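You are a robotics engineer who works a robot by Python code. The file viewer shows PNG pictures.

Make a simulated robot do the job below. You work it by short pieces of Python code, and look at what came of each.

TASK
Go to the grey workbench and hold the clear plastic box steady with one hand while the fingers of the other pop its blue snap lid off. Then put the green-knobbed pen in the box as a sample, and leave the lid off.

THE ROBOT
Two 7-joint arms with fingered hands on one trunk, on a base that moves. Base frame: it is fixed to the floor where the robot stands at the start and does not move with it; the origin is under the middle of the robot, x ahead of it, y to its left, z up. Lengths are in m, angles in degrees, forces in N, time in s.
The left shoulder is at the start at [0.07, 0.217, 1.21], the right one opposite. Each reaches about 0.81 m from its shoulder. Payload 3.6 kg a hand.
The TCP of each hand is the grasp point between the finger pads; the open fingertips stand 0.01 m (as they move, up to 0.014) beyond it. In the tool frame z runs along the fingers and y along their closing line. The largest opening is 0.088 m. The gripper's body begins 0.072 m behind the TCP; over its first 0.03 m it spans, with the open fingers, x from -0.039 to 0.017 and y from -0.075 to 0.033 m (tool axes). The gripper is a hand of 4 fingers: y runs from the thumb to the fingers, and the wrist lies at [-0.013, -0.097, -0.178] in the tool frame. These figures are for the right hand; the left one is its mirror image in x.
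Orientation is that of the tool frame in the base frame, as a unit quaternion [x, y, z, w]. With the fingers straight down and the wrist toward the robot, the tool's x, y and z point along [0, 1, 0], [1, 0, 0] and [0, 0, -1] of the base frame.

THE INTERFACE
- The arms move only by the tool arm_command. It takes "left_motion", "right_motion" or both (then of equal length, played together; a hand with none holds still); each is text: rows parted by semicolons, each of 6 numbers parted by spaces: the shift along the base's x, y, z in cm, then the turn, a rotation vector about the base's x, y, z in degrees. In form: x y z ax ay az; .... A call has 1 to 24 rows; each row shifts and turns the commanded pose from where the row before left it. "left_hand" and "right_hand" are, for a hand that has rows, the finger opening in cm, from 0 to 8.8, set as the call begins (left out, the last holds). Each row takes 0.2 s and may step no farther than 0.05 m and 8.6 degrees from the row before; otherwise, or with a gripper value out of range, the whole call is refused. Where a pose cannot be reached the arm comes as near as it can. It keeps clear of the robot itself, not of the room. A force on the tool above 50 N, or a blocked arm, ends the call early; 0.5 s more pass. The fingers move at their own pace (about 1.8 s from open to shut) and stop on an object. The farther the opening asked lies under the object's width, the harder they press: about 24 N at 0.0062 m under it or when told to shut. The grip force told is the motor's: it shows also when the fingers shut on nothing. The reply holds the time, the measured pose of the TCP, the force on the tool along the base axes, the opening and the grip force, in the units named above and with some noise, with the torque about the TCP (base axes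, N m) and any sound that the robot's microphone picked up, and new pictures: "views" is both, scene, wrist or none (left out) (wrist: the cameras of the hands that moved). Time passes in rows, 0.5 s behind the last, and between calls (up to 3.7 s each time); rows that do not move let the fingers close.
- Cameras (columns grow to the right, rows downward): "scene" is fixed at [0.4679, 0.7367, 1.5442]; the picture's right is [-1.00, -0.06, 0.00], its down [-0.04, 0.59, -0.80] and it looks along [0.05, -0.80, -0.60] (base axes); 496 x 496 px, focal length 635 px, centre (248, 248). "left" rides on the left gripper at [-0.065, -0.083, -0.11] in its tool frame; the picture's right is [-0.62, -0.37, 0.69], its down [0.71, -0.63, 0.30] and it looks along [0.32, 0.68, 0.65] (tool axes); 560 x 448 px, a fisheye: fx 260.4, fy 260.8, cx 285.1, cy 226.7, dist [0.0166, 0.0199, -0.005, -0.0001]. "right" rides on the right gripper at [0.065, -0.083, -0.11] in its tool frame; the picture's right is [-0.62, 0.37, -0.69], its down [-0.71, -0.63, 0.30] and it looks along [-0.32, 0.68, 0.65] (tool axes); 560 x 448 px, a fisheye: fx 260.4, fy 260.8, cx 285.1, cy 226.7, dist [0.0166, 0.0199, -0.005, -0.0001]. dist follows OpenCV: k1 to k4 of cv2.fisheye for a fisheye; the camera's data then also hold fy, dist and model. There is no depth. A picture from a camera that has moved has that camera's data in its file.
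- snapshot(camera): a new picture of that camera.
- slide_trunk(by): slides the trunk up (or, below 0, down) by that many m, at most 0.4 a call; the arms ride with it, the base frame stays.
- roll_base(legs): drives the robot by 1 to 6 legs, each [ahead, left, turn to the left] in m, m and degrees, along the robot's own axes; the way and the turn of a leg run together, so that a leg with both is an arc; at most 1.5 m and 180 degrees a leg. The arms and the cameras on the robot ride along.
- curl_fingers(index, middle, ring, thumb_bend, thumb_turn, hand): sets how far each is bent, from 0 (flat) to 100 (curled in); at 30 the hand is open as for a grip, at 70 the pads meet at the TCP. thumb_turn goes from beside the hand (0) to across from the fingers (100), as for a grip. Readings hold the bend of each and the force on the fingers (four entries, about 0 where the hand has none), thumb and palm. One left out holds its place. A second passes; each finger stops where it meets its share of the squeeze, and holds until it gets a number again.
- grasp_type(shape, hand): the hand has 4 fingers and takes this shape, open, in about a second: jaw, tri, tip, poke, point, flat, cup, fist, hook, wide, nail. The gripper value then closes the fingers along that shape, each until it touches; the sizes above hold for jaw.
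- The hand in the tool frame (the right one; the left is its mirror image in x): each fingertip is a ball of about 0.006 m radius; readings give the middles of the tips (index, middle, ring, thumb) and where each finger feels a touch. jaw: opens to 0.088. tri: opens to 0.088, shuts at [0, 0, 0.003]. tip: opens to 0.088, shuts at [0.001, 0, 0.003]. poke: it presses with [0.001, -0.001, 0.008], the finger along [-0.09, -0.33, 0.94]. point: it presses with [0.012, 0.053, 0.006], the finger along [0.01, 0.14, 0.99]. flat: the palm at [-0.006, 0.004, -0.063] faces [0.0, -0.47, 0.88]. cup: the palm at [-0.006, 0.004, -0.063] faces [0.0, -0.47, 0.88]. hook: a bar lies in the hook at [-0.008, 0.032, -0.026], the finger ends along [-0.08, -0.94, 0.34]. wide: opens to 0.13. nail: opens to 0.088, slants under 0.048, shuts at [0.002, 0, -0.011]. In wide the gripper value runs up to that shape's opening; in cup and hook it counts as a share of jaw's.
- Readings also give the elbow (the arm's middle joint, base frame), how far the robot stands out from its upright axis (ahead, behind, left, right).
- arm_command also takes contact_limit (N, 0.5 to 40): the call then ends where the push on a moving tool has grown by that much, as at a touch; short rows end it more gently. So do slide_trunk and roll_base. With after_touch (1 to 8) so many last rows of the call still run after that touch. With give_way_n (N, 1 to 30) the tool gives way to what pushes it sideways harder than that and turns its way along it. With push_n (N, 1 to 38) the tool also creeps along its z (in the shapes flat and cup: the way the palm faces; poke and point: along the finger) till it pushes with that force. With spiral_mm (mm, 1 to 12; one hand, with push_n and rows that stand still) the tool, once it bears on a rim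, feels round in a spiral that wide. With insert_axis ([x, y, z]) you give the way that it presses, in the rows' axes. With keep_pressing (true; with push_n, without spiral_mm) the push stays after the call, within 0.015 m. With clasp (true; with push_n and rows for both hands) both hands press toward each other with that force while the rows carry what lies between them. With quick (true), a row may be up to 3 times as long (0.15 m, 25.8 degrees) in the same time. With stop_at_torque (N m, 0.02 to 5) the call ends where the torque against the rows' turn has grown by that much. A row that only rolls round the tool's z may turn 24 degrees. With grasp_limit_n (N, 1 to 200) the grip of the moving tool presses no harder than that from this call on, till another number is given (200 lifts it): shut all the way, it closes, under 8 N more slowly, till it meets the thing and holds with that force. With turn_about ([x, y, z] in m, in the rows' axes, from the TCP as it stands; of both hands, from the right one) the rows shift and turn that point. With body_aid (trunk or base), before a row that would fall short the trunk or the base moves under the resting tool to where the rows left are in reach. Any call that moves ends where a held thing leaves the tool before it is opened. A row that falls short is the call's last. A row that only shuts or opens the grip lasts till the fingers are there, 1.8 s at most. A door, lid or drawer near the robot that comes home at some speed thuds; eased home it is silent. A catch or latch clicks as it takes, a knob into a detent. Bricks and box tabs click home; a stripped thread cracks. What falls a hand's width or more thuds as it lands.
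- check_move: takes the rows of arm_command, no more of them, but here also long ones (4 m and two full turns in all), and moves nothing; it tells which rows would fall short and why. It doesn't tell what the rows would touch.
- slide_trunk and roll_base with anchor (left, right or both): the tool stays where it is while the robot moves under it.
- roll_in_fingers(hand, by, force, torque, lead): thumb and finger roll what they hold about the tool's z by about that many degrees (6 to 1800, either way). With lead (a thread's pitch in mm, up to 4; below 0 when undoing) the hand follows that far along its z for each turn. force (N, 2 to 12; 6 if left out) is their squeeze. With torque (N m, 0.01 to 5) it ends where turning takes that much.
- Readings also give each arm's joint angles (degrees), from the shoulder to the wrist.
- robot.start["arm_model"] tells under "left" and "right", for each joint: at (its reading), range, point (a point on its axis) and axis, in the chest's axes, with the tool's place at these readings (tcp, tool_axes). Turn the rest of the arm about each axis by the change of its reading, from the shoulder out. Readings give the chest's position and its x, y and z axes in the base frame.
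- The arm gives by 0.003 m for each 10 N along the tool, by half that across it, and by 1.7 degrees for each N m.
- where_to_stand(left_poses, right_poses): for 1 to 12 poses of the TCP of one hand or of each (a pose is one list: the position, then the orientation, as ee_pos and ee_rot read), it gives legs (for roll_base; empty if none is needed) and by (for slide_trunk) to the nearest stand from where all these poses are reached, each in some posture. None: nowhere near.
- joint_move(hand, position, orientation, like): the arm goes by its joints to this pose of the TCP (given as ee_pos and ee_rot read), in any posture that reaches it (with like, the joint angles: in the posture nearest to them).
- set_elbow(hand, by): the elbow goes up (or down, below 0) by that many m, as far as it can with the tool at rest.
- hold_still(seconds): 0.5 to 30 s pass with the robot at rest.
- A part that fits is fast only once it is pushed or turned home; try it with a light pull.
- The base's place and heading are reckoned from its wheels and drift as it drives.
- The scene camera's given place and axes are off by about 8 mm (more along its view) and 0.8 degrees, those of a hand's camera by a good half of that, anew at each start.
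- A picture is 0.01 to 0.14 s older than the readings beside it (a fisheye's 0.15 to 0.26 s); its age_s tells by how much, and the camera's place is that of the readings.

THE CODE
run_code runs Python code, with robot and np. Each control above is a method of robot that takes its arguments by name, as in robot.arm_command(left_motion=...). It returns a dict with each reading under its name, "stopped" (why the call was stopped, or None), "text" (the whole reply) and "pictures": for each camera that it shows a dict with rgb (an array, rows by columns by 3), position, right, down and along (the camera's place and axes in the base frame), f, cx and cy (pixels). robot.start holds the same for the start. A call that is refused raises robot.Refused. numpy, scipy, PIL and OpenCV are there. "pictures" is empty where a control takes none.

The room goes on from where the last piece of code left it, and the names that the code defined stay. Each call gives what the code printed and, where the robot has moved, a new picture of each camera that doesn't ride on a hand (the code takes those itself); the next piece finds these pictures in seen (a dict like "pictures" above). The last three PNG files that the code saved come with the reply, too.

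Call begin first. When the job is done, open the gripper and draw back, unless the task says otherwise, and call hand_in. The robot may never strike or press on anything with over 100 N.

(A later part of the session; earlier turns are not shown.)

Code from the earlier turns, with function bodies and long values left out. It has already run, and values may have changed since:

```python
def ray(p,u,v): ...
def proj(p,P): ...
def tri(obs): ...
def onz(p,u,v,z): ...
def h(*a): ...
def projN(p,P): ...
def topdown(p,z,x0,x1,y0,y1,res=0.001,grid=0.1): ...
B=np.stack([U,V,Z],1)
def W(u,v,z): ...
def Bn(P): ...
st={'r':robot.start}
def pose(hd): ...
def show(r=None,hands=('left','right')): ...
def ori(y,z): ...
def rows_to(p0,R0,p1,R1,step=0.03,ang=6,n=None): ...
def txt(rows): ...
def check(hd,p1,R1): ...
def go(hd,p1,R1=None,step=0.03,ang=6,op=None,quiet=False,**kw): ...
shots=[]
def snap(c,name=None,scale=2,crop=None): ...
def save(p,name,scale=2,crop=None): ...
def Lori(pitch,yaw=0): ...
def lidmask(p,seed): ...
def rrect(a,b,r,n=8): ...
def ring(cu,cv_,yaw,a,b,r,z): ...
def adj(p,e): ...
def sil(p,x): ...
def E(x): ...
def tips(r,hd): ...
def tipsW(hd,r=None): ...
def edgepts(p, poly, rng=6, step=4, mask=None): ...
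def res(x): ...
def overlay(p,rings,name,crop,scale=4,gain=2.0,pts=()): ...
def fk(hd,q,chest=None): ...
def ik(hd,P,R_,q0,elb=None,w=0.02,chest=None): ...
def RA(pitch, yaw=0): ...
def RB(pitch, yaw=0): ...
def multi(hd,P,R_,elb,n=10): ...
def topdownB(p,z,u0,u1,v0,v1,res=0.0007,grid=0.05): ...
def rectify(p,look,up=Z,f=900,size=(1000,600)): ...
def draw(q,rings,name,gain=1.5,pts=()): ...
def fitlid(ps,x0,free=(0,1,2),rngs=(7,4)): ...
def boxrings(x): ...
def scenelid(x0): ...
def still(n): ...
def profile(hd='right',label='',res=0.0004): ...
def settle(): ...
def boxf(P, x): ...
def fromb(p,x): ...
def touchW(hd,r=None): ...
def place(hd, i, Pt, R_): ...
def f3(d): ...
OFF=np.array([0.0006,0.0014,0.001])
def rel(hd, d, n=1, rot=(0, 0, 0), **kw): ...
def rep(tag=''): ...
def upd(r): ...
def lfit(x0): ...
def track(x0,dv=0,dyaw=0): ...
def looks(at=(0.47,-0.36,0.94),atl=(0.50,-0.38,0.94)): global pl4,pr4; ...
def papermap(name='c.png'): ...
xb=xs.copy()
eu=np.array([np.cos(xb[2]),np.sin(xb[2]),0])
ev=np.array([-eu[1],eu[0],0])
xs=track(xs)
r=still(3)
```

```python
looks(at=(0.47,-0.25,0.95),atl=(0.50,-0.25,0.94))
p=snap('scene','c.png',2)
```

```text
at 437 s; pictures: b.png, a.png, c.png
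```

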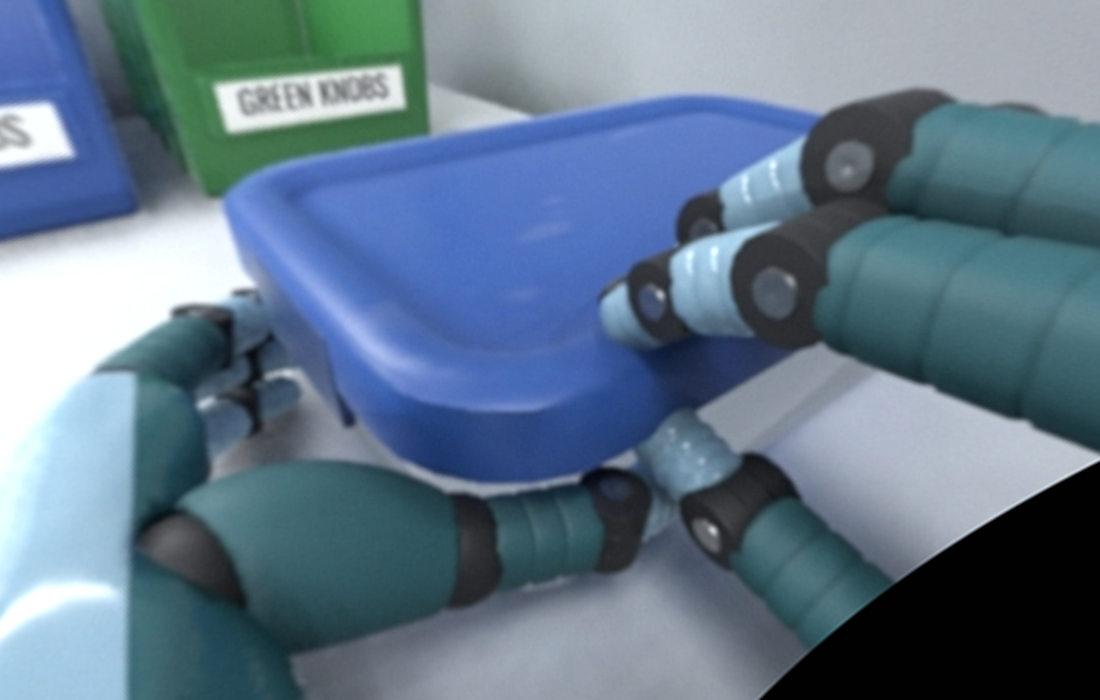

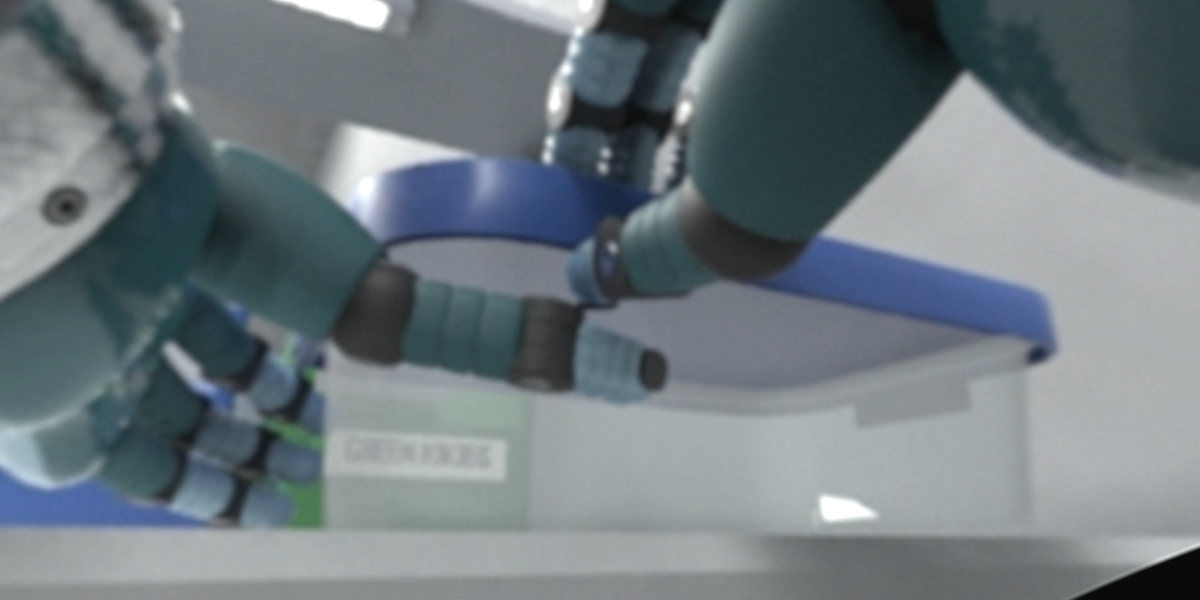

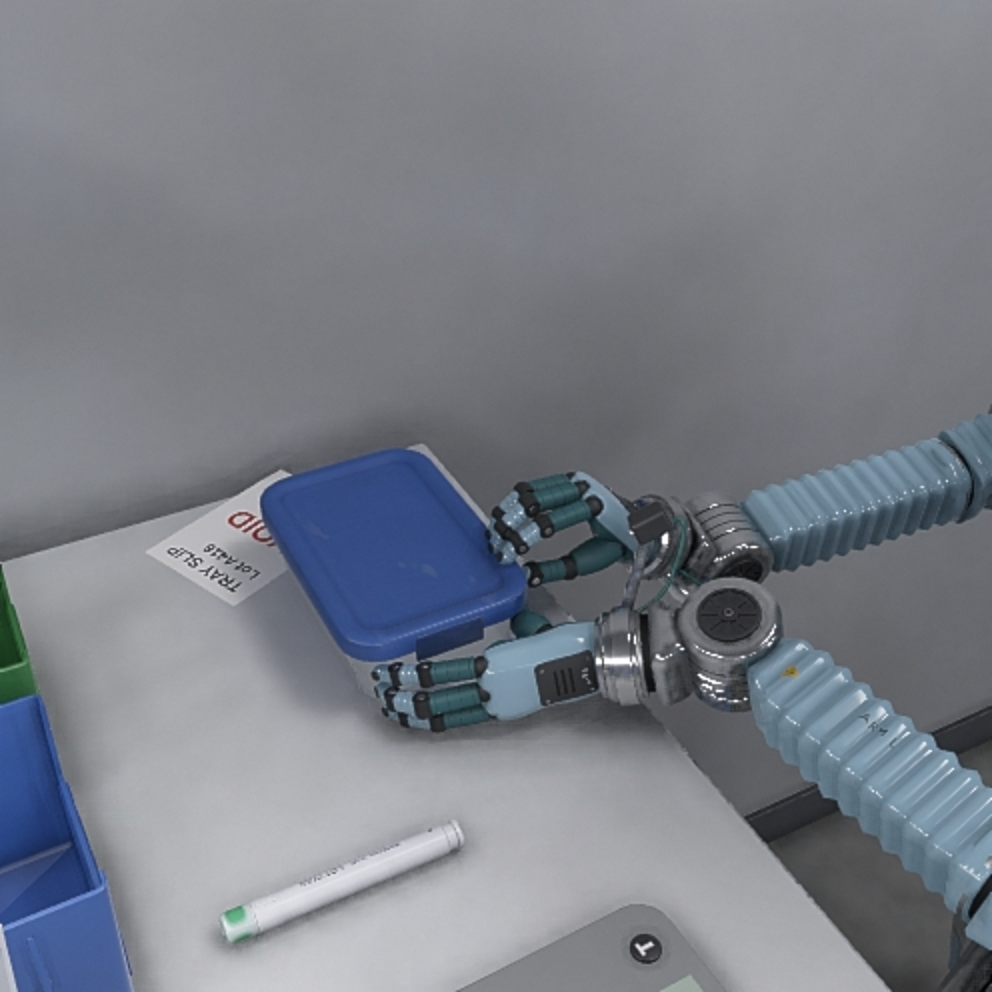

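```python
def yawL(deg):
    P,R_=pose('left'); t=touchW('left').get(3)
    pt=B@t if t is not None else B@tipsW('left')[3]
    ta=(pt-P).tolist()
    r=upd(robot.arm_command(left_motion=txt([np.r_[0,0,0,0,0,deg]])+'; '+still(2),turn_about=ta))
    return r
for k in range(3):
    yawL(-1.0); rep('yaw%d'%k)
    ff=st['r']['left_finger forces']
    if sum(ff[:3])>0.5: break
show()
```

```text
yaw0 
   l F [-1.7  1.4  0.5] ff [0.0, 0.1, 0.0, 0.0, 2.0, 0.1] grip 0.0 tips [[0.0448, 0.0902, 0.9347], [0.0446, 0.0927, 0.9205], [-0.0686, 0.0518, 0.9299]] touch {3: [-0.0629, 0.0696, 0.9342]}
   r F [ 0.5 -0.9  0.4] ff [10.8, 5.8, 2.4, 0.0, 20.3, 0.0] grip 19.8 tips [[-0.0651, 0.0634, 0.9732], [-0.0661, 0.0503, 0.9745], [-0.0702, 0.0599, 0.9499]] touch {0: [-0.0643, 0.0631, 0.9699], 1: [-0.065, 0.0505, 0.9699], 2: [-0.0694, 0.0364, 0.9713], 3: [-0.0699, 0.0594, 0.9533]}
yaw1 
   l F [-2.4  0.7  0.3] ff [0.0, 0.0, 0.1, 0.0, 1.8, 0.0] grip 0.1 tips [[0.0455, 0.0899, 0.9345], [0.0445, 0.0918, 0.9209], [-0.0689, 0.0528, 0.9311]] touch {3: [-0.0624, 0.0705, 0.9348]}
   r F [1.4 0.1 0.1] ff [10.8, 5.8, 2.5, 0.0, 19.7, 0.0] grip 20.1 tips [[-0.0645, 0.0636, 0.973], [-0.0654, 0.0504, 0.9743], [-0.0695, 0.0596, 0.9499]] touch {0: [-0.0645, 0.0629, 0.9701], 1: [-0.0649, 0.0503, 0.9694], 2: [-0.069, 0.0354, 0.9709], 3: [-0.0697, 0.0604, 0.9537]}
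yaw2 
   l F [-1.4  0.5  0.5] ff [0.3, 0.1, 0.1, 0.0, 1.9, 0.0] grip 0.1 tips [[0.0475, 0.0883, 0.9339], [0.0466, 0.0902, 0.9203], [-0.0668, 0.0525, 0.9296]] touch {3: [-0.0613, 0.0695, 0.9347]}
   r F [ 1.5  0.  -1. ] ff [10.7, 6.1, 2.5, 0.0, 19.6, 0.0] grip 20.6 tips [[-0.0644, 0.0635, 0.9728], [-0.0654, 0.0503, 0.9741], [-0.0693, 0.0594, 0.95]] touch {0: [-0.0642, 0.0627, 0.9701], 1: [-0.0648, 0.0507, 0.97], 2: [-0.0691, 0.0363, 0.9707], 3: [-0.0692, 0.0591, 0.9524]}
t 439.8 stopped: None
  left uvz [ 0.5168 -0.2374  0.9284] y [ 0.95  0.3  -0.  ] z [ 0.29 -0.92 -0.24] F [-1.4  0.5  0.5] T [-0.03  0.01 -0.04] open 0.1079 grip 0.1
      elbow [0.304 0.214 0.967] q [24.7, 14.0, -51.7, 87.9, -44.0, -47.6, 156.7] ff [0.3, 0.1, 0.1, 0.0, 1.9, 0.0] bend [23.0, 23.0, 21.0, 0.0, 100.0]
  right uvz [ 0.456  -0.2463  0.9624] y [ 0.19 -0.    0.98] z [ 0.98 -0.03 -0.19] F [ 1.5  0.  -1. ] T [-0.1  -0.05  0.02] open 0.0097 grip 20.6
      elbow [-0.055 -0.21   0.943] q [4.6, 17.4, -26.2, 90.5, 8.9, 29.5, 9.5] ff [10.7, 6.1, 2.5, 0.0, 19.6, 0.0] bend [65.0, 65.0, 66.0, 65.0, 100.0]
   left_touch [None, None, None, [-0.0017, -0.0494, -0.0188]]
   right_touch [[0.0042, 0.0086, 0.0037], [-0.0078, 0.0084, 0.0036], [-0.0223, 0.0083, -0.0003], [0.0005, -0.0097, 0.0023]]
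at 440 s; pictures: scene
```

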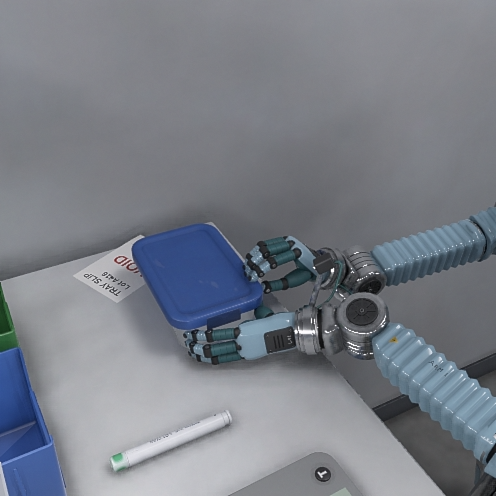

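```python
yawL(-1.0); rep('yaw')
for k in range(2):
    rel('right',[0,0.0005,0],1,rot=(0,0,1.0)); settle(); rep('ryaw%d'%k)
    ff=st['r']['left_finger forces']
    if sum(ff[:3])>0.9: break
```

```text
yaw 
   l F [-0.5  0.7 -0.5] ff [0.4, 0.0, 0.0, 0.1, 1.6, 0.1] grip 0.1 tips [[0.0474, 0.0847, 0.934], [0.0465, 0.0866, 0.9204], [-0.0675, 0.0517, 0.9308]] touch {0: [0.0439, 0.0821, 0.9342], 3: [-0.0616, 0.0695, 0.9342]}
   r F [ 1.7 -0.7 -0.4] ff [10.7, 6.2, 2.8, 0.0, 19.6, 0.1] grip 19.9 tips [[-0.0644, 0.0635, 0.9728], [-0.0654, 0.0503, 0.9741], [-0.0699, 0.0591, 0.95]] touch {0: [-0.0637, 0.063, 0.969], 1: [-0.0644, 0.0509, 0.9687], 2: [-0.0685, 0.0376, 0.9705], 3: [-0.0689, 0.0583, 0.953]}
ryaw0 
   l F [-0.9  1.4 -0.2] ff [0.7, 0.1, 0.1, 0.0, 1.7, 0.1] grip 0.0 tips [[0.0473, 0.0847, 0.9341], [0.0464, 0.0866, 0.9205], [-0.0689, 0.0506, 0.931]] touch {0: [0.0429, 0.0806, 0.9342], 3: [-0.0615, 0.0692, 0.9352]}
   r F [ 1.4 -1.2  0.6] ff [11.3, 6.4, 2.4, 0.2, 19.5, 0.0] grip 19.8 tips [[-0.0648, 0.0634, 0.9747], [-0.0633, 0.0491, 0.974], [-0.0692, 0.0591, 0.9505]] touch {0: [-0.0648, 0.0639, 0.971], 1: [-0.0642, 0.049, 0.9711], 2: [-0.0691, 0.0375, 0.9708], 3: [-0.0701, 0.0588, 0.9529]}
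ryaw1 
   l F [-0.8  1.2 -1.5] ff [0.8, 0.1, 0.0, 0.0, 1.9, 0.0] grip 0.0 tips [[0.0471, 0.0847, 0.9341], [0.0463, 0.0865, 0.9205], [-0.0681, 0.0513, 0.9328]] touch {0: [0.0442, 0.0809, 0.9348], 3: [-0.0623, 0.0693, 0.9355]}
   r F [ 2.2 -0.5  0.6] ff [11.2, 6.7, 2.5, 0.0, 19.6, 0.0] grip 19.9 tips [[-0.0643, 0.0646, 0.9735], [-0.0634, 0.0504, 0.9731], [-0.0695, 0.0603, 0.9496]] touch {0: [-0.0636, 0.0655, 0.9697], 1: [-0.0636, 0.0508, 0.9695], 2: [-0.0683, 0.0385, 0.9689], 3: [-0.0706, 0.0606, 0.9524]}
at 444 s; pictures: scene
```

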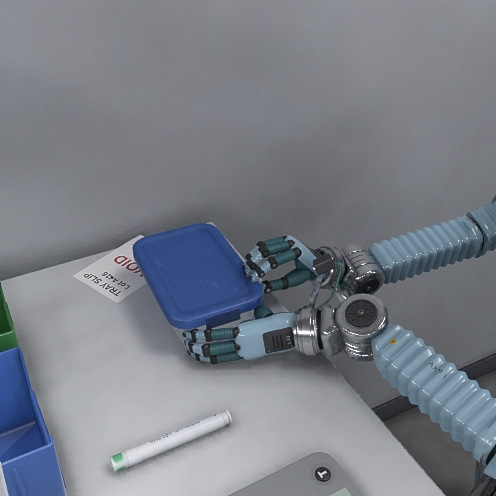

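```python
def heard(r): return ' '.join(str(r[k]) for k in r if ('sound' in k or 'hear' in k or 'micro' in k))
popped=False
for k in range(4):
    r=rel('right',[-0.0012,0.0002,0.0005],1); h=heard(r); rep('pull%d'%k)
    if 'pop' in h: popped=True; break
    if st['r']['left_finger forces'][4]>9: break
if popped:
    r=rel('right',[0.001,0,0.006],2); rep('lift')
print(popped)
looks(at=(0.47,-0.25,0.95),atl=(0.50,-0.25,0.94))
```

```text
pull0 
   l F [-1.2  1.3 -0.8] ff [0.8, 0.1, 0.0, 0.0, 2.4, 0.1] grip 0.0 tips [[0.047, 0.0837, 0.9341], [0.0463, 0.0864, 0.9205], [-0.0687, 0.0521, 0.9315]] touch {0: [0.0436, 0.0807, 0.9345], 3: [-0.0619, 0.0691, 0.935]}
   r F [ 2.8 -0.9  0.6] ff [11.0, 6.5, 2.4, 0.0, 20.0, 0.1] grip 20.2 tips [[-0.0647, 0.0646, 0.9735], [-0.0637, 0.0504, 0.9731], [-0.0699, 0.0603, 0.9496]] touch {0: [-0.0648, 0.0645, 0.9698], 1: [-0.0649, 0.0498, 0.9694], 2: [-0.0685, 0.0384, 0.9702], 3: [-0.0694, 0.0604, 0.9528]}
pull1 
   l F [-3.6  1.4 -1. ] ff [0.5, 0.0, 0.1, 0.0, 4.0, 0.1] grip 0.0 tips [[0.0455, 0.0837, 0.9343], [0.0448, 0.0864, 0.9207], [-0.0702, 0.0521, 0.9324]] touch {0: [0.0418, 0.0802, 0.9348], 3: [-0.0631, 0.0693, 0.9357]}
   r F [ 4.  -2.1 -1.9] ff [10.8, 6.1, 2.2, 0.0, 19.9, 0.0] grip 20.1 tips [[-0.0664, 0.0639, 0.9746], [-0.0655, 0.0497, 0.9742], [-0.0716, 0.0596, 0.9507]] touch {0: [-0.0654, 0.0636, 0.9712], 1: [-0.0663, 0.049, 0.9708], 2: [-0.07, 0.038, 0.9713], 3: [-0.0724, 0.0598, 0.9532]}
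pull2 
   l F [-5.   0.7 -0.1] ff [0.4, 0.1, 0.0, 0.0, 5.2, 0.0] grip 0.1 tips [[0.0441, 0.083, 0.9341], [0.0441, 0.0861, 0.921], [-0.0703, 0.052, 0.9335]] touch {0: [0.0401, 0.0795, 0.935], 3: [-0.064, 0.069, 0.9358]}
   r F [ 4.5 -1.8 -0.8] ff [10.6, 6.0, 2.2, 0.0, 19.7, 0.1] grip 20.3 tips [[-0.068, 0.0641, 0.9741], [-0.0671, 0.0499, 0.9736], [-0.0732, 0.0599, 0.9502]] touch {0: [-0.0678, 0.0634, 0.9709], 1: [-0.0688, 0.0498, 0.9707], 2: [-0.0717, 0.0378, 0.9716], 3: [-0.0741, 0.0599, 0.9528]}
pull3 
   l F [-5.2  2.7  0.3] ff [0.2, 0.0, 0.1, 0.1, 5.7, 0.0] grip 0.1 tips [[0.0443, 0.0846, 0.9346], [0.0455, 0.0866, 0.9209], [-0.069, 0.0527, 0.9336]] touch {3: [-0.0626, 0.0707, 0.9363]}
   r F [ 5.7 -2.8 -1. ] ff [10.4, 6.1, 2.2, 0.0, 19.8, 0.0] grip 19.1 tips [[-0.0682, 0.0644, 0.9741], [-0.0672, 0.0502, 0.9736], [-0.0734, 0.0601, 0.9502]] touch {0: [-0.0675, 0.0638, 0.9701], 1: [-0.0679, 0.0502, 0.9711], 2: [-0.0728, 0.0383, 0.9705], 3: [-0.0733, 0.0602, 0.9535]}
False
at 446 s; pictures: scene, b.png, a.png
```

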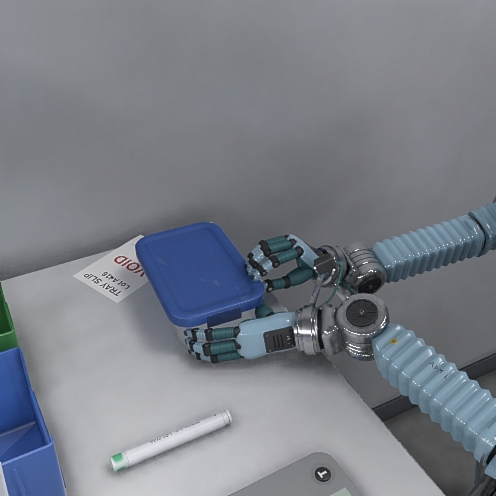

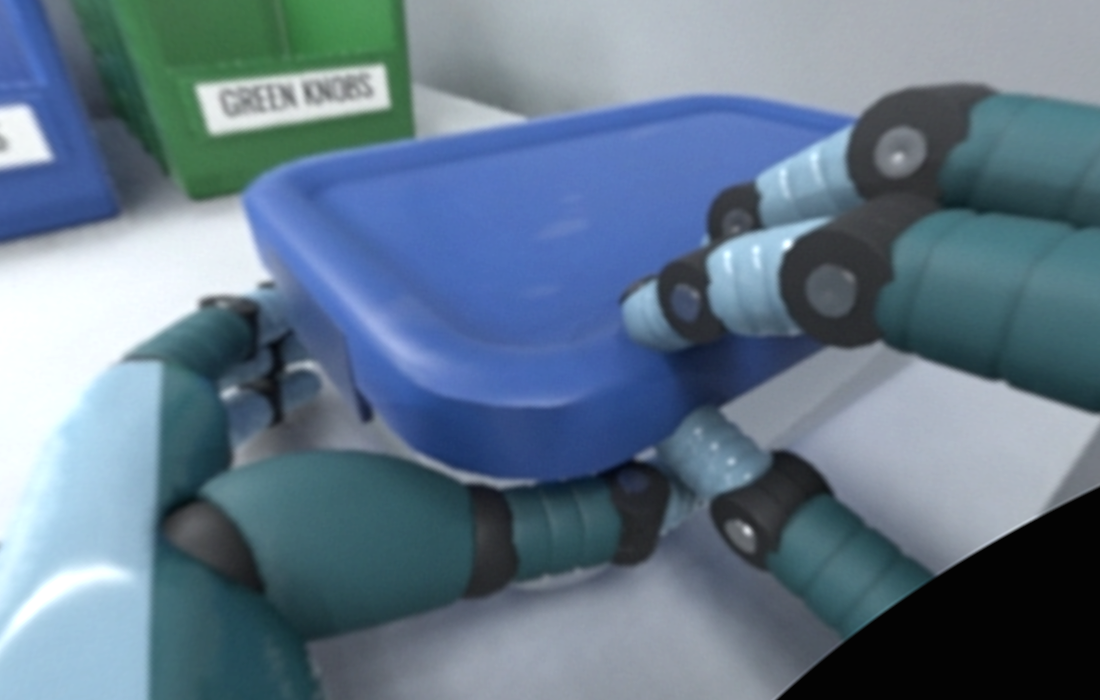

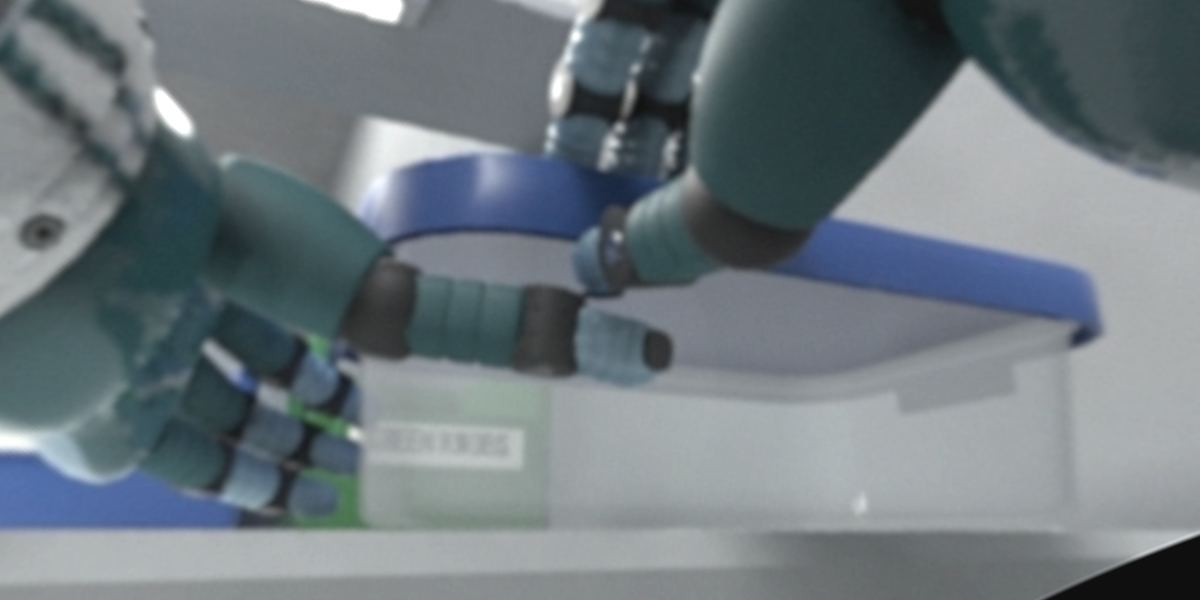

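```python
popped=False
for k in range(4):
    r=rel('right',[-0.0011,0.0003,0.0008],1,rot=(0,0,0.8)); h=heard(r); rep('pull%d'%k)
    if 'pop' in h: popped=True; break
    if st['r']['left_finger forces'][4]>11: break
if popped:
    r=rel('right',[0.001,0,0.006],2); rep('lift')
print(popped)
looks(at=(0.47,-0.25,0.95),atl=(0.50,-0.25,0.94))
```

```text
pull0 
   l F [-6.5  3.3  1.1] ff [0.0, 0.0, 0.1, 0.0, 6.9, 0.0] grip 0.1 tips [[0.0437, 0.0843, 0.9349], [0.0448, 0.0863, 0.9212], [-0.0697, 0.0527, 0.9339]] touch {3: [-0.0635, 0.0711, 0.937]}
   r F [ 6.1 -3.  -1.8] ff [10.0, 5.6, 2.1, 0.0, 19.8, 0.0] grip 20.5 tips [[-0.0687, 0.0646, 0.9737], [-0.0676, 0.0505, 0.9733], [-0.0738, 0.0603, 0.9498]] touch {0: [-0.0682, 0.0637, 0.9707], 1: [-0.0687, 0.0511, 0.9695], 2: [-0.0721, 0.0384, 0.9705], 3: [-0.0747, 0.0598, 0.9538]}
pull1 
   l F [-8.   2.9  1.4] ff [0.1, 0.0, 0.0, 0.0, 8.2, 0.0] grip 0.1 tips [[0.0423, 0.0833, 0.9341], [0.0435, 0.0854, 0.9204], [-0.0726, 0.0518, 0.9324]] touch {3: [-0.0664, 0.0696, 0.9357]}
   r F [ 7.8 -2.7 -2.1] ff [9.9, 5.6, 2.1, 0.0, 19.9, 0.0] grip 19.7 tips [[-0.0716, 0.0647, 0.9749], [-0.0703, 0.0505, 0.9744], [-0.0767, 0.0603, 0.951]] touch {0: [-0.072, 0.064, 0.9713], 1: [-0.0716, 0.05, 0.9692], 2: [-0.0751, 0.0383, 0.9702], 3: [-0.077, 0.0595, 0.9543]}
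pull2 
   l F [-7.8  3.   0.8] ff [0.0, 0.0, 0.0, 0.0, 8.4, 0.1] grip 0.1 tips [[0.0422, 0.0835, 0.934], [0.0434, 0.0856, 0.9203], [-0.0728, 0.051, 0.9328]] touch {3: [-0.0658, 0.0695, 0.9363]}
   r F [ 8.4 -3.3 -3.1] ff [9.6, 5.7, 2.1, 0.0, 19.7, 0.0] grip 20.2 tips [[-0.0684, 0.0631, 0.9746], [-0.0685, 0.0491, 0.9755], [-0.075, 0.0588, 0.9521]] touch {0: [-0.0705, 0.0633, 0.973], 1: [-0.0687, 0.0486, 0.9724], 2: [-0.0733, 0.0368, 0.9709], 3: [-0.0759, 0.0588, 0.9551]}
pull3 
   l F [-9.2  4.5  2.8] ff [0.0, 0.0, 0.1, 0.0, 8.9, 0.0] grip 0.0 tips [[0.042, 0.0825, 0.936], [0.0432, 0.0845, 0.9223], [-0.0721, 0.0509, 0.9344]] touch {3: [-0.0665, 0.0684, 0.9377]}
   r F [ 8.4 -3.5 -3.5] ff [8.9, 5.5, 2.1, 0.0, 20.4, 0.0] grip 20.1 tips [[-0.0713, 0.064, 0.9763], [-0.0696, 0.05, 0.9756], [-0.0761, 0.0596, 0.951]] touch {0: [-0.0716, 0.0634, 0.973], 1: [-0.071, 0.0491, 0.9716], 2: [-0.0745, 0.0382, 0.9711], 3: [-0.0772, 0.0588, 0.9554]}
False
at 448 s; pictures: scene, b.png, a.png
```

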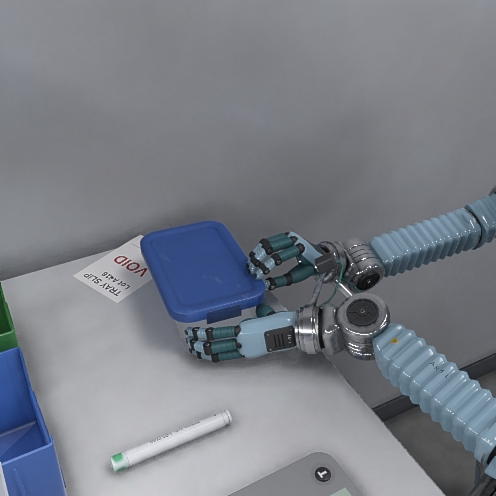

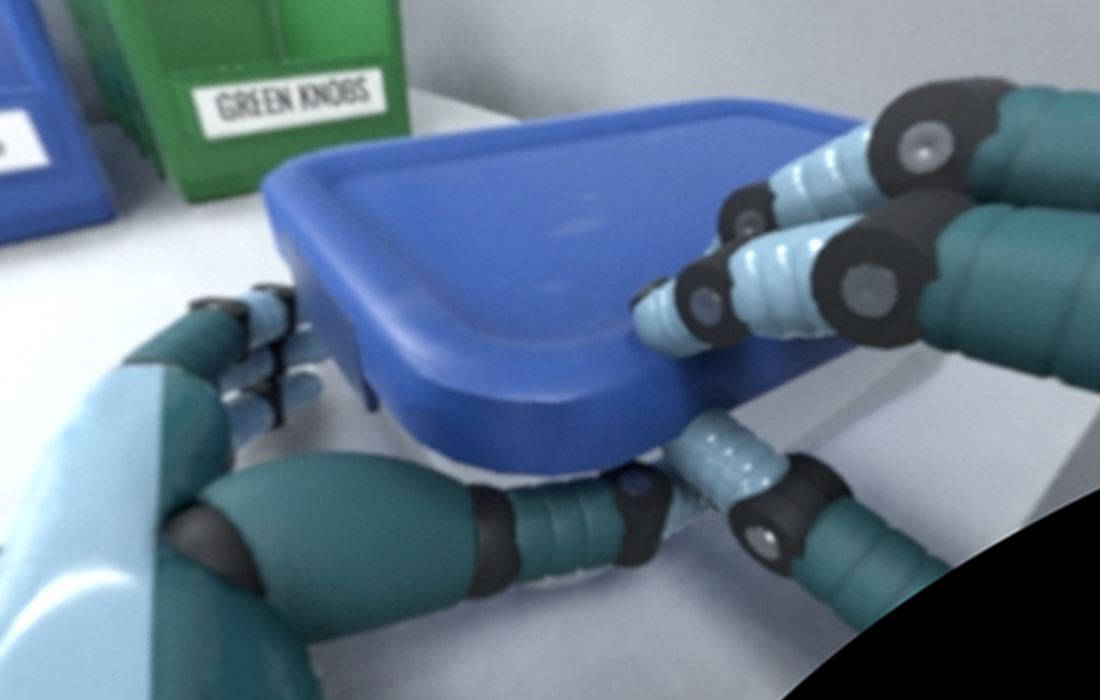

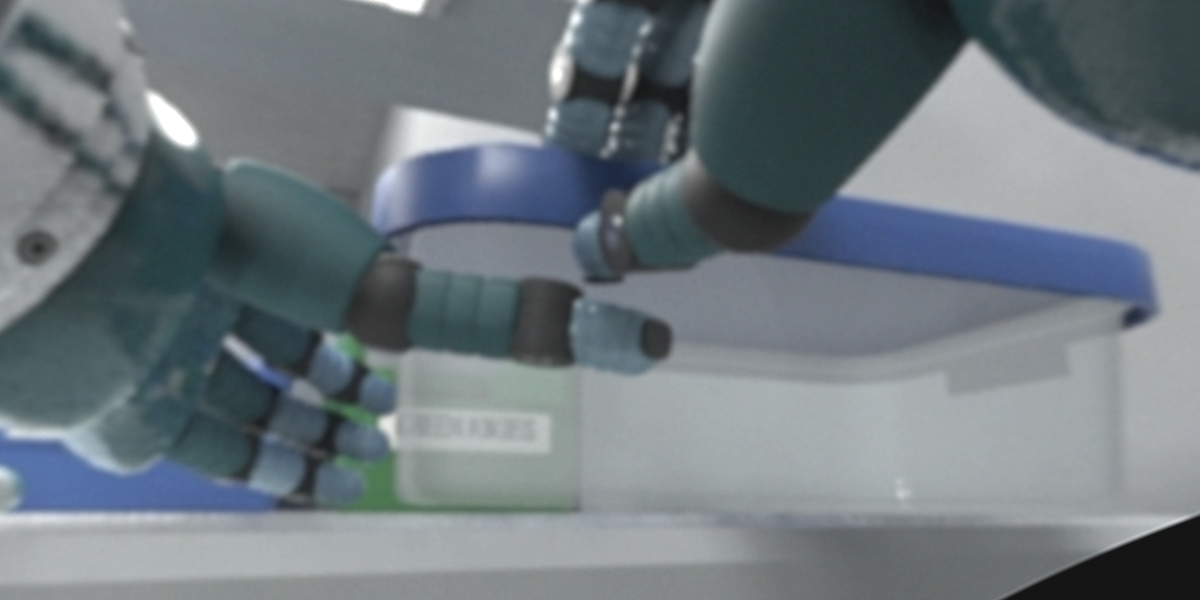

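```python
xs2=track(xs,0,np.radians(-5)); print(xs2, np.degrees(xs2[2]))
r=settle(); show()
xb2=xs2.copy(); xb2[:3]+=OFF
print(boxf(tipsW('left'),xb2).round(4), {k:boxf(v,xb2).round(4) for k,v in touchW('left').items()})
print(boxf(tipsW('right'),xb2).round(4), {k:boxf(v,xb2).round(4) for k,v in touchW('right').items()})
print(r['left_mean force'], Bn(r['left_mean force']), Bn(r['right_mean force']))
p=snap('scene','c.png',4,(110,200,360,400))
```

```text
fit [ 0.5137 -0.3128 -0.0907] [36] 0.36
[ 0.5137 -0.3128 -0.0907  0.0694  0.1046  0.0296  0.9496  0.9672] -5.196972094414604
t 448.9 stopped: None
  left uvz [ 0.5129 -0.2413  0.9301] y [ 0.96  0.27 -0.01] z [ 0.26 -0.93 -0.24] F [-8.9  3.3  1.2] T [-0.03  0.07 -0.23] open 0.1098 grip 0.0
      elbow [0.308 0.219 0.969] q [24.7, 14.7, -51.9, 88.6, -43.1, -46.2, 156.2] ff [0.1, 0.0, 0.0, 0.1, 8.9, 0.1] bend [24.0, 23.0, 21.0, 0.0, 100.0]
  right uvz [ 0.4487 -0.2456  0.965 ] y [0.2  0.01 0.98] z [ 0.98  0.05 -0.2 ] F [ 8.4 -3.6 -3.1] T [-0.02 -0.13 -0.08] open 0.0091 grip 19.7
      elbow [-0.061 -0.233  0.954] q [6.1, 22.7, -28.7, 91.6, 9.3, 30.3, 14.8] ff [9.1, 5.6, 1.9, 0.0, 20.0, 0.0] bend [65.0, 64.0, 66.0, 65.0, 100.0]
   left_touch [None, None, None, [-0.0029, -0.0507, -0.0205]]
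   right_touch [[0.0038, 0.0088, 0.0044], [-0.01, 0.0074, 0.0036], [-0.0215, 0.0069, 0.0], [0.0001, -0.009, 0.0015]]
[[ 0.0454  0.0936  0.9356]
 [ 0.0463  0.0958  0.9219]
 [ 0.0455  0.1016  0.9086]
 [-0.0656  0.0523  0.9342]] {3: array([[-0.0618,  0.0696,  0.9381]])}
[[-0.0661  0.0647  0.9768]
 [-0.0632  0.0508  0.9761]
 [-0.0665  0.0394  0.9756]
 [-0.0705  0.0598  0.9515]] {0: array([[-0.0658,  0.0643,  0.9727]]), 1: array([[-0.0649,  0.0505,  0.9716]]), 2: array([[-0.0669,  0.0386,  0.9718]]), 3: array([[-0.0715,  0.0597,  0.9559]])}
[-9.12, -1.12, 1.94] [-8.3613  3.8102  1.94  ] [ 8.287  -3.6826 -3.47  ]
at 449 s; pictures: scene, c.png
```

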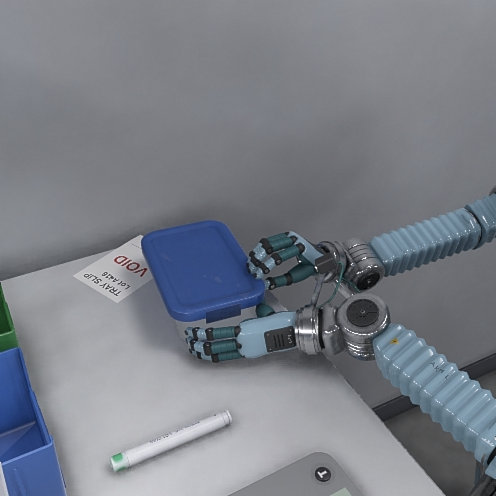

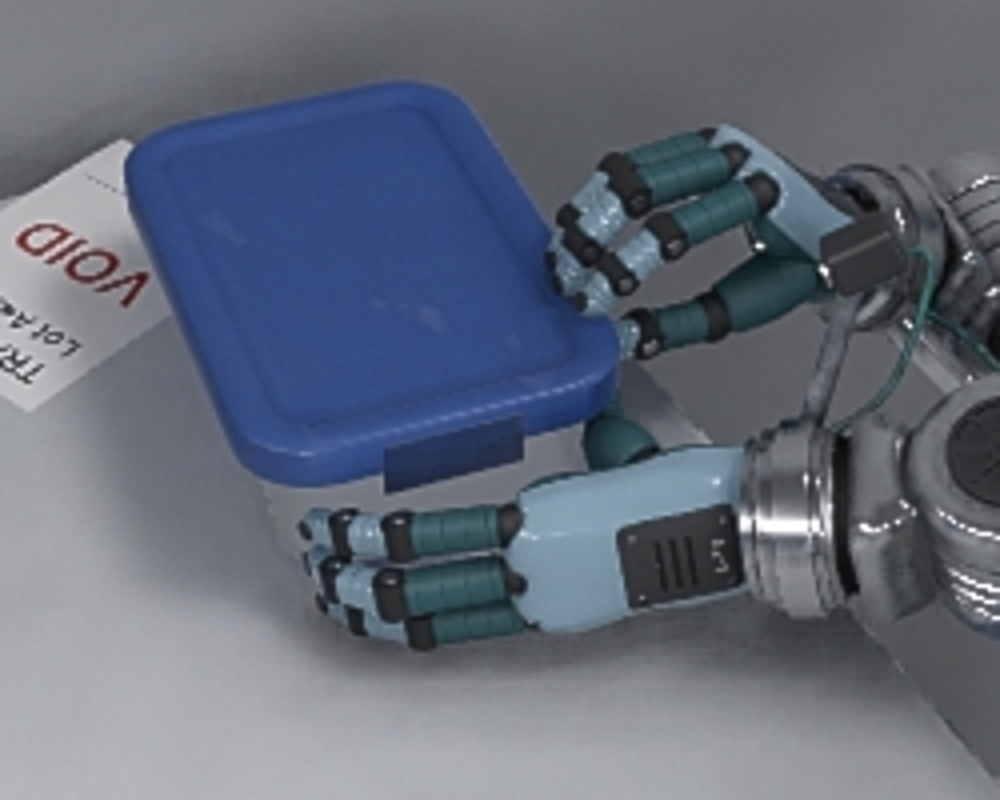

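```python
xb=xb2.copy(); xs=xs2.copy()
popped=False
steps=[([0,-0.0003,-0.001],0),([0,-0.0003,-0.001],0),([-0.001,0,0],0),([-0.001,0,0],0),([-0.001,0,0],0)]
for k,(d,y) in enumerate(steps):
    r=rel('right',d,1,rot=(0,0,y)); h=heard(r); rep('pull%d'%k); print('     T',Bn(r['right_ft_torque']).round(2))
    if 'pop' in h: popped=True; break
    if st['r']['left_finger forces'][4]>13: break
if popped:
    r=rel('right',[0.002,0,0.008],2); rep('lift')
print(popped)
looks(at=(0.47,-0.25,0.95),atl=(0.50,-0.25,0.94))
```

```text
pull0 
   l F [-8.3  3.3  1.8] ff [0.0, 0.1, 0.1, 0.0, 8.9, 0.0] grip 0.1 tips [[0.0454, 0.0937, 0.9354], [0.0464, 0.0958, 0.9217], [-0.0655, 0.0524, 0.934]] touch {3: [-0.062, 0.0712, 0.9378]}
   r F [ 8.3 -3.2 -4.2] ff [9.3, 5.6, 2.0, 0.0, 20.0, 0.0] grip 20.0 tips [[-0.0662, 0.0648, 0.976], [-0.0632, 0.051, 0.9753], [-0.0705, 0.06, 0.9507]] touch {0: [-0.0663, 0.0648, 0.9723], 1: [-0.0639, 0.0508, 0.9713], 2: [-0.067, 0.0379, 0.971], 3: [-0.0707, 0.0597, 0.955]}
     T [ 0.02 -0.1  -0.06]
pull1 
   l F [-8.   3.4  1.3] ff [0.0, 0.0, 0.0, 0.0, 8.4, 0.0] grip 0.0 tips [[0.0446, 0.0962, 0.9354], [0.0455, 0.0983, 0.9217], [-0.0672, 0.0546, 0.9336]] touch {3: [-0.0609, 0.0736, 0.9363]}
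   r F [ 7.7 -3.5 -2.3] ff [9.1, 5.8, 2.4, 0.0, 19.8, 0.1] grip 20.2 tips [[-0.0673, 0.0662, 0.9757], [-0.0643, 0.0524, 0.975], [-0.0717, 0.0613, 0.9504]] touch {0: [-0.0683, 0.0658, 0.9722], 1: [-0.0659, 0.0523, 0.9711], 2: [-0.0682, 0.0399, 0.9715], 3: [-0.0722, 0.0607, 0.954]}
     T [-0.02 -0.08 -0.05]
pull2 
   l F [-7.8  3.2  1.8] ff [0.0, 0.0, 0.0, 0.1, 8.8, 0.0] grip 0.0 tips [[0.0446, 0.0961, 0.9356], [0.0455, 0.0983, 0.9219], [-0.0672, 0.0546, 0.9335]] touch {3: [-0.0626, 0.0721, 0.9372]}
   r F [ 8.3 -3.2 -2.1] ff [9.3, 6.0, 2.3, 0.0, 19.7, 0.0] grip 20.1 tips [[-0.0679, 0.0659, 0.9756], [-0.065, 0.052, 0.975], [-0.0722, 0.061, 0.9503]] touch {0: [-0.0679, 0.0657, 0.9718], 1: [-0.0661, 0.0519, 0.9705], 2: [-0.068, 0.0394, 0.971], 3: [-0.0734, 0.061, 0.9545]}
     T [-0.01 -0.17 -0.04]
pull3 
   l F [-0.9  0.1 -0.4] ff [0.1, 0.0, 0.0, 0.0, 0.2, 0.0] grip 0.0 tips [[0.049, 0.0969, 0.9355], [0.05, 0.0991, 0.9218], [-0.0585, 0.053, 0.9329]] touch {}
   r F [-0.2  0.4  0.9] ff [0.0, 0.0, 0.2, 0.1, 0.0, 0.1] grip 19.9 tips [[-0.0742, 0.0664, 0.9702], [-0.0717, 0.054, 0.9724], [-0.0785, 0.0594, 0.9676]] touch {}
     T [ 0.01  0.04 -0.02]
STOP: stopped in row 1 (right hand): the held thing left the tool; the commanded pose is now the measured one
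pull4 stop
   l F [0.3 0.6 0.9] ff [0.0, 0.1, 0.0, 0.0, 0.0, 0.0] grip 0.1 tips [[0.0484, 0.0962, 0.9329], [0.0493, 0.0984, 0.9192], [-0.0612, 0.0533, 0.9278]] touch {}
   r F [-0.   1.1 -0.4] ff [0.1, 0.0, 0.0, 0.1, 0.0, 0.0] grip 7.8 tips [[-0.0737, 0.0659, 0.9704], [-0.0719, 0.0519, 0.9678], [-0.0748, 0.0613, 0.9629]] touch {}
     T [0.01 0.02 0.  ]
False
at 452 s; pictures: scene, b.png, a.png
```

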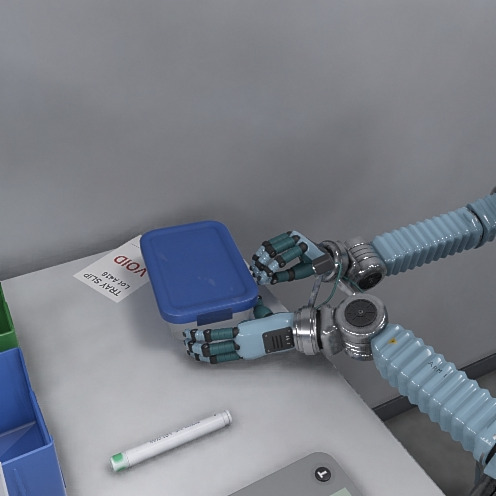

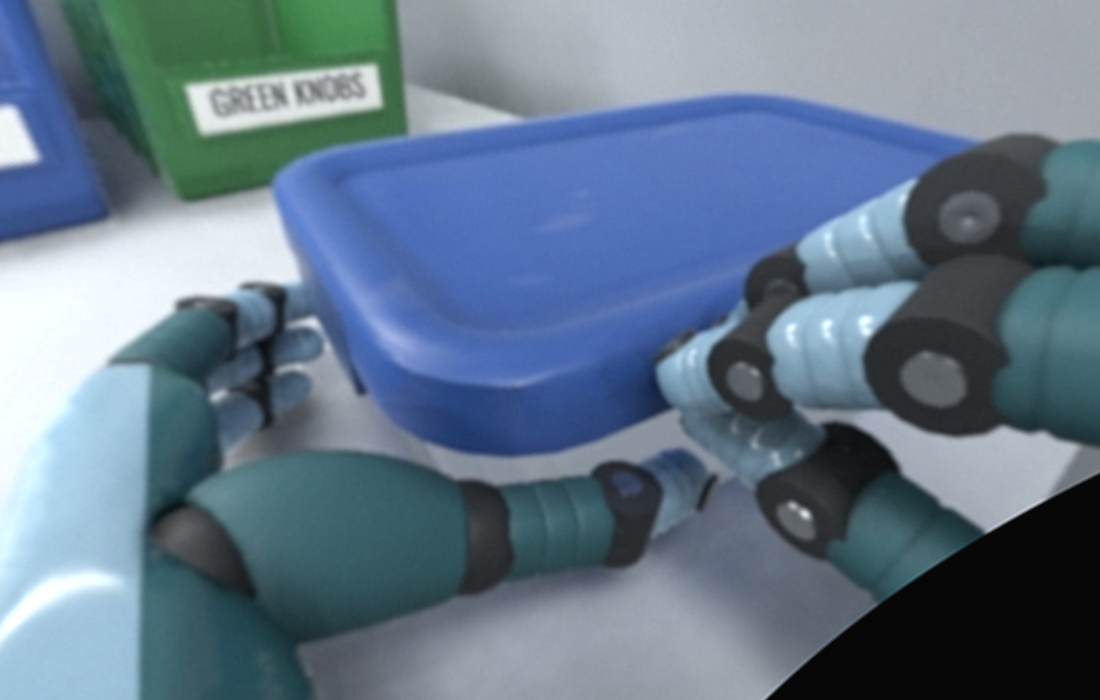

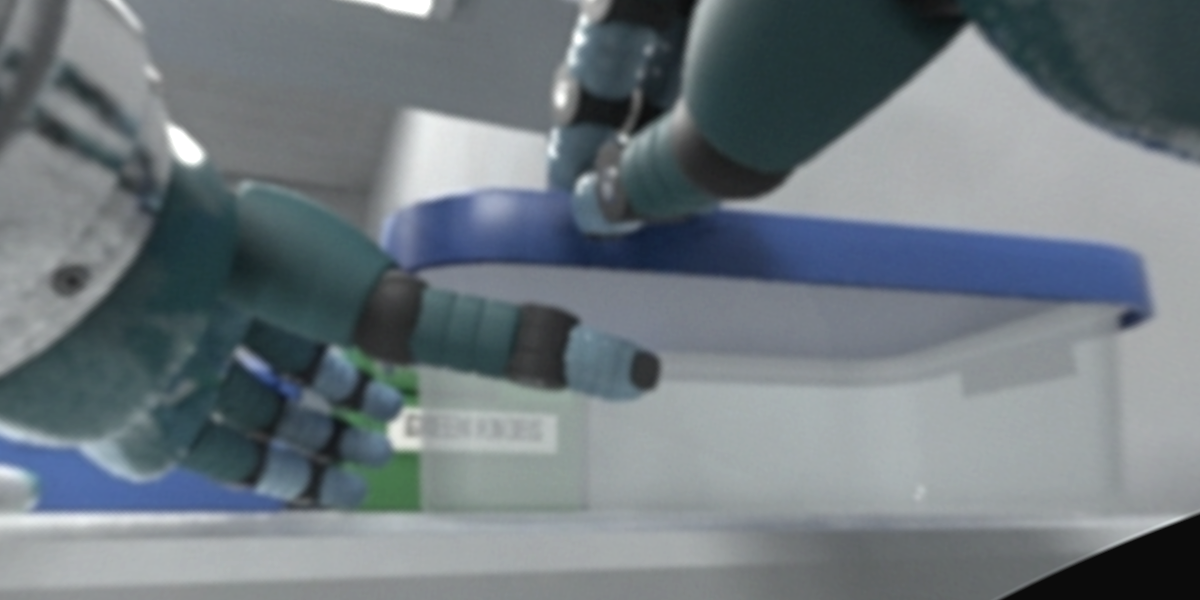

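```python
from PIL import Image, ImageDraw
print(len(shots))
idx=[i for i,(c,p) in enumerate(shots) if c=='scene']
print(len(idx), idx)
print([ (i,c[0]) for i,(c,p) in enumerate(shots)])
ims=[]
for i in idx[-80:]:
    im=Image.fromarray(shots[i][1]['rgb'].astype(np.uint8)).crop((60,140,360,400)).resize((180,156))
    ImageDraw.Draw(im).text((2,2),str(i),fill=(255,255,0)); ims.append(im)
n=10; H=(len(ims)+n-1)//n
sheet=Image.new('RGB',(180*n,156*H))
for k,im in enumerate(ims): sheet.paste(im,(180*(k%n),156*(k//n)))
sheet.save('a.png')
```

```text
198
89 [9, 13, 23, 24, 25, 26, 27, 30, 31, 34, 37, 39, 40, 41, 42, 43, 44, 47, 48, 49, 50, 53, 57, 58, 59, 60, 61, 64, 67, 71, 74, 77, 80, 83, 84, 85, 98, 103, 104, 107, 109, 110, 111, 112, 113, 114, 115, 116, 117, 120, 121, 124, 125, 126, 127, 128, 132, 133, 134, 135, 139, 142, 145, 146, 147, 149, 151, 154, 156, 160, 162, 163, 166, 167, 170, 171, 172, 173, 174, 175, 178, 179, 181, 182, 185, 186, 189, 194, 195]
[(0, 'l'), (1, 'l'), (2, 'l'), (3, 'l'), (4, 'l'), (5, 'l'), (6, 'l'), (7, 'l'), (8, 'l'), (9, 's'), (10, 'l'), (11, 'l'), (12, 'l'), (13, 's'), (14, 'r'), (15, 'l'), (16, 'r'), (17, 'l'), (18, 'r'), (19, 'l'), (20, 'r'), (21, 'l'), (22, 'r'), (23, 's'), (24, 's'), (25, 's'), (26, 's'), (27, 's'), (28, 'l'), (29, 'r'), (30, 's'), (31, 's'), (32, 'l'), (33, 'r'), (34, 's'), (35, 'l'), (36, 'r'), (37, 's'), (38, 'l'), (39, 's'), (40, 's'), (41, 's'), (42, 's'), (43, 's'), (44, 's'), (45, 'l'), (46, 'r'), (47, 's'), (48, 's'), (49, 's'), (50, 's'), (51, 'l'), (52, 'r'), (53, 's'), (54, 'l'), (55, 'l'), (56, 'r'), (57, 's'), (58, 's'), (59, 's'), (60, 's'), (61, 's'), (62, 'l'), (63, 'r'), (64, 's'), (65, 'l'), (66, 'r'), (67, 's'), (68, 'l'), (69, 'l'), (70, 'r'), (71, 's'), (72, 'l'), (73, 'r'), (74, 's'), (75, 'l'), (76, 'r'),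 (77, 's'), (78, 'l'), (79, 'r'), (80, 's'), (81, 'l'), (82, 'r'), (83, 's'), (84, 's'), (85, 's'), (86, 'l'), (87, 'r'), (88, 'l'), (89, 'l'), (90, 'l'), (91, 'l'), (92, 'r'), (93, 'l'), (94, 'l'), (95, 'l'), (96, 'r'), (97, 'l'), (98, 's'), (99, 'l'), (100, 'l'), (101, 'r'), (102, 'l'), (103, 's'), (104, 's'), (105, 'l'), (106, 'r'), (107, 's'), (108, 'l'), (109, 's'), (110, 's'), (111, 's'), (112, 's'), (113, 's'), (114, 's'), (115, 's'), (116, 's'), (117, 's'), (118, 'l'), (119, 'r'), (120, 's'), (121, 's'), (122, 'l'), (123, 'r'), (124, 's'), (125, 's'), (126, 's'), (127, 's'), (128, 's'), (129, 'l'), (130, 'l'), (131, 'r'), (132, 's'), (133, 's'), (134, 's'), (135, 's'), (136, 'l'), (137, 'r'), (138, 'l'), (139, 's'), (140, 'l'), (141, 'l'), (142, 's'), (143, 'l'), (144, 'r'), (145, 's'), (146, 's'), (147, 's'), (148, 'l'), (149, 's'), (150, 'l'), (151, 's'), (152, 'l'), (153, 'r'), (154, 's'), (155, 'l'), (156, 's'), (157, 'l'), (158, 'l'), (159, 'r'), (160, 's'), (161, 'l'), (162, 's'), (163, 's'), (164, 'l'), (165, 'r'), (166, 's'), (167, 's'), (168, 'l'), (169, 'r'), (170, 's'), (171, 's'), (172, 's'), (173, 's'), (174, 's'), (175, 's'), (176, 'l'), (177, 'r'), (178, 's'), (179, 's'), (180, 'l'), (181, 's'), (182, 's'), (183, 'l'), (184, 'r'), (185, 's'), (186, 's'), (187, 'l'), (188, 'r'), (189, 's'), (190, 'l'), (191, 'r'), (192, 'l'), (193, 'r'), (194, 's'), (195, 's'), (196, 'l'), (197, 'r')]
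at 452 s; pictures: a.png
```

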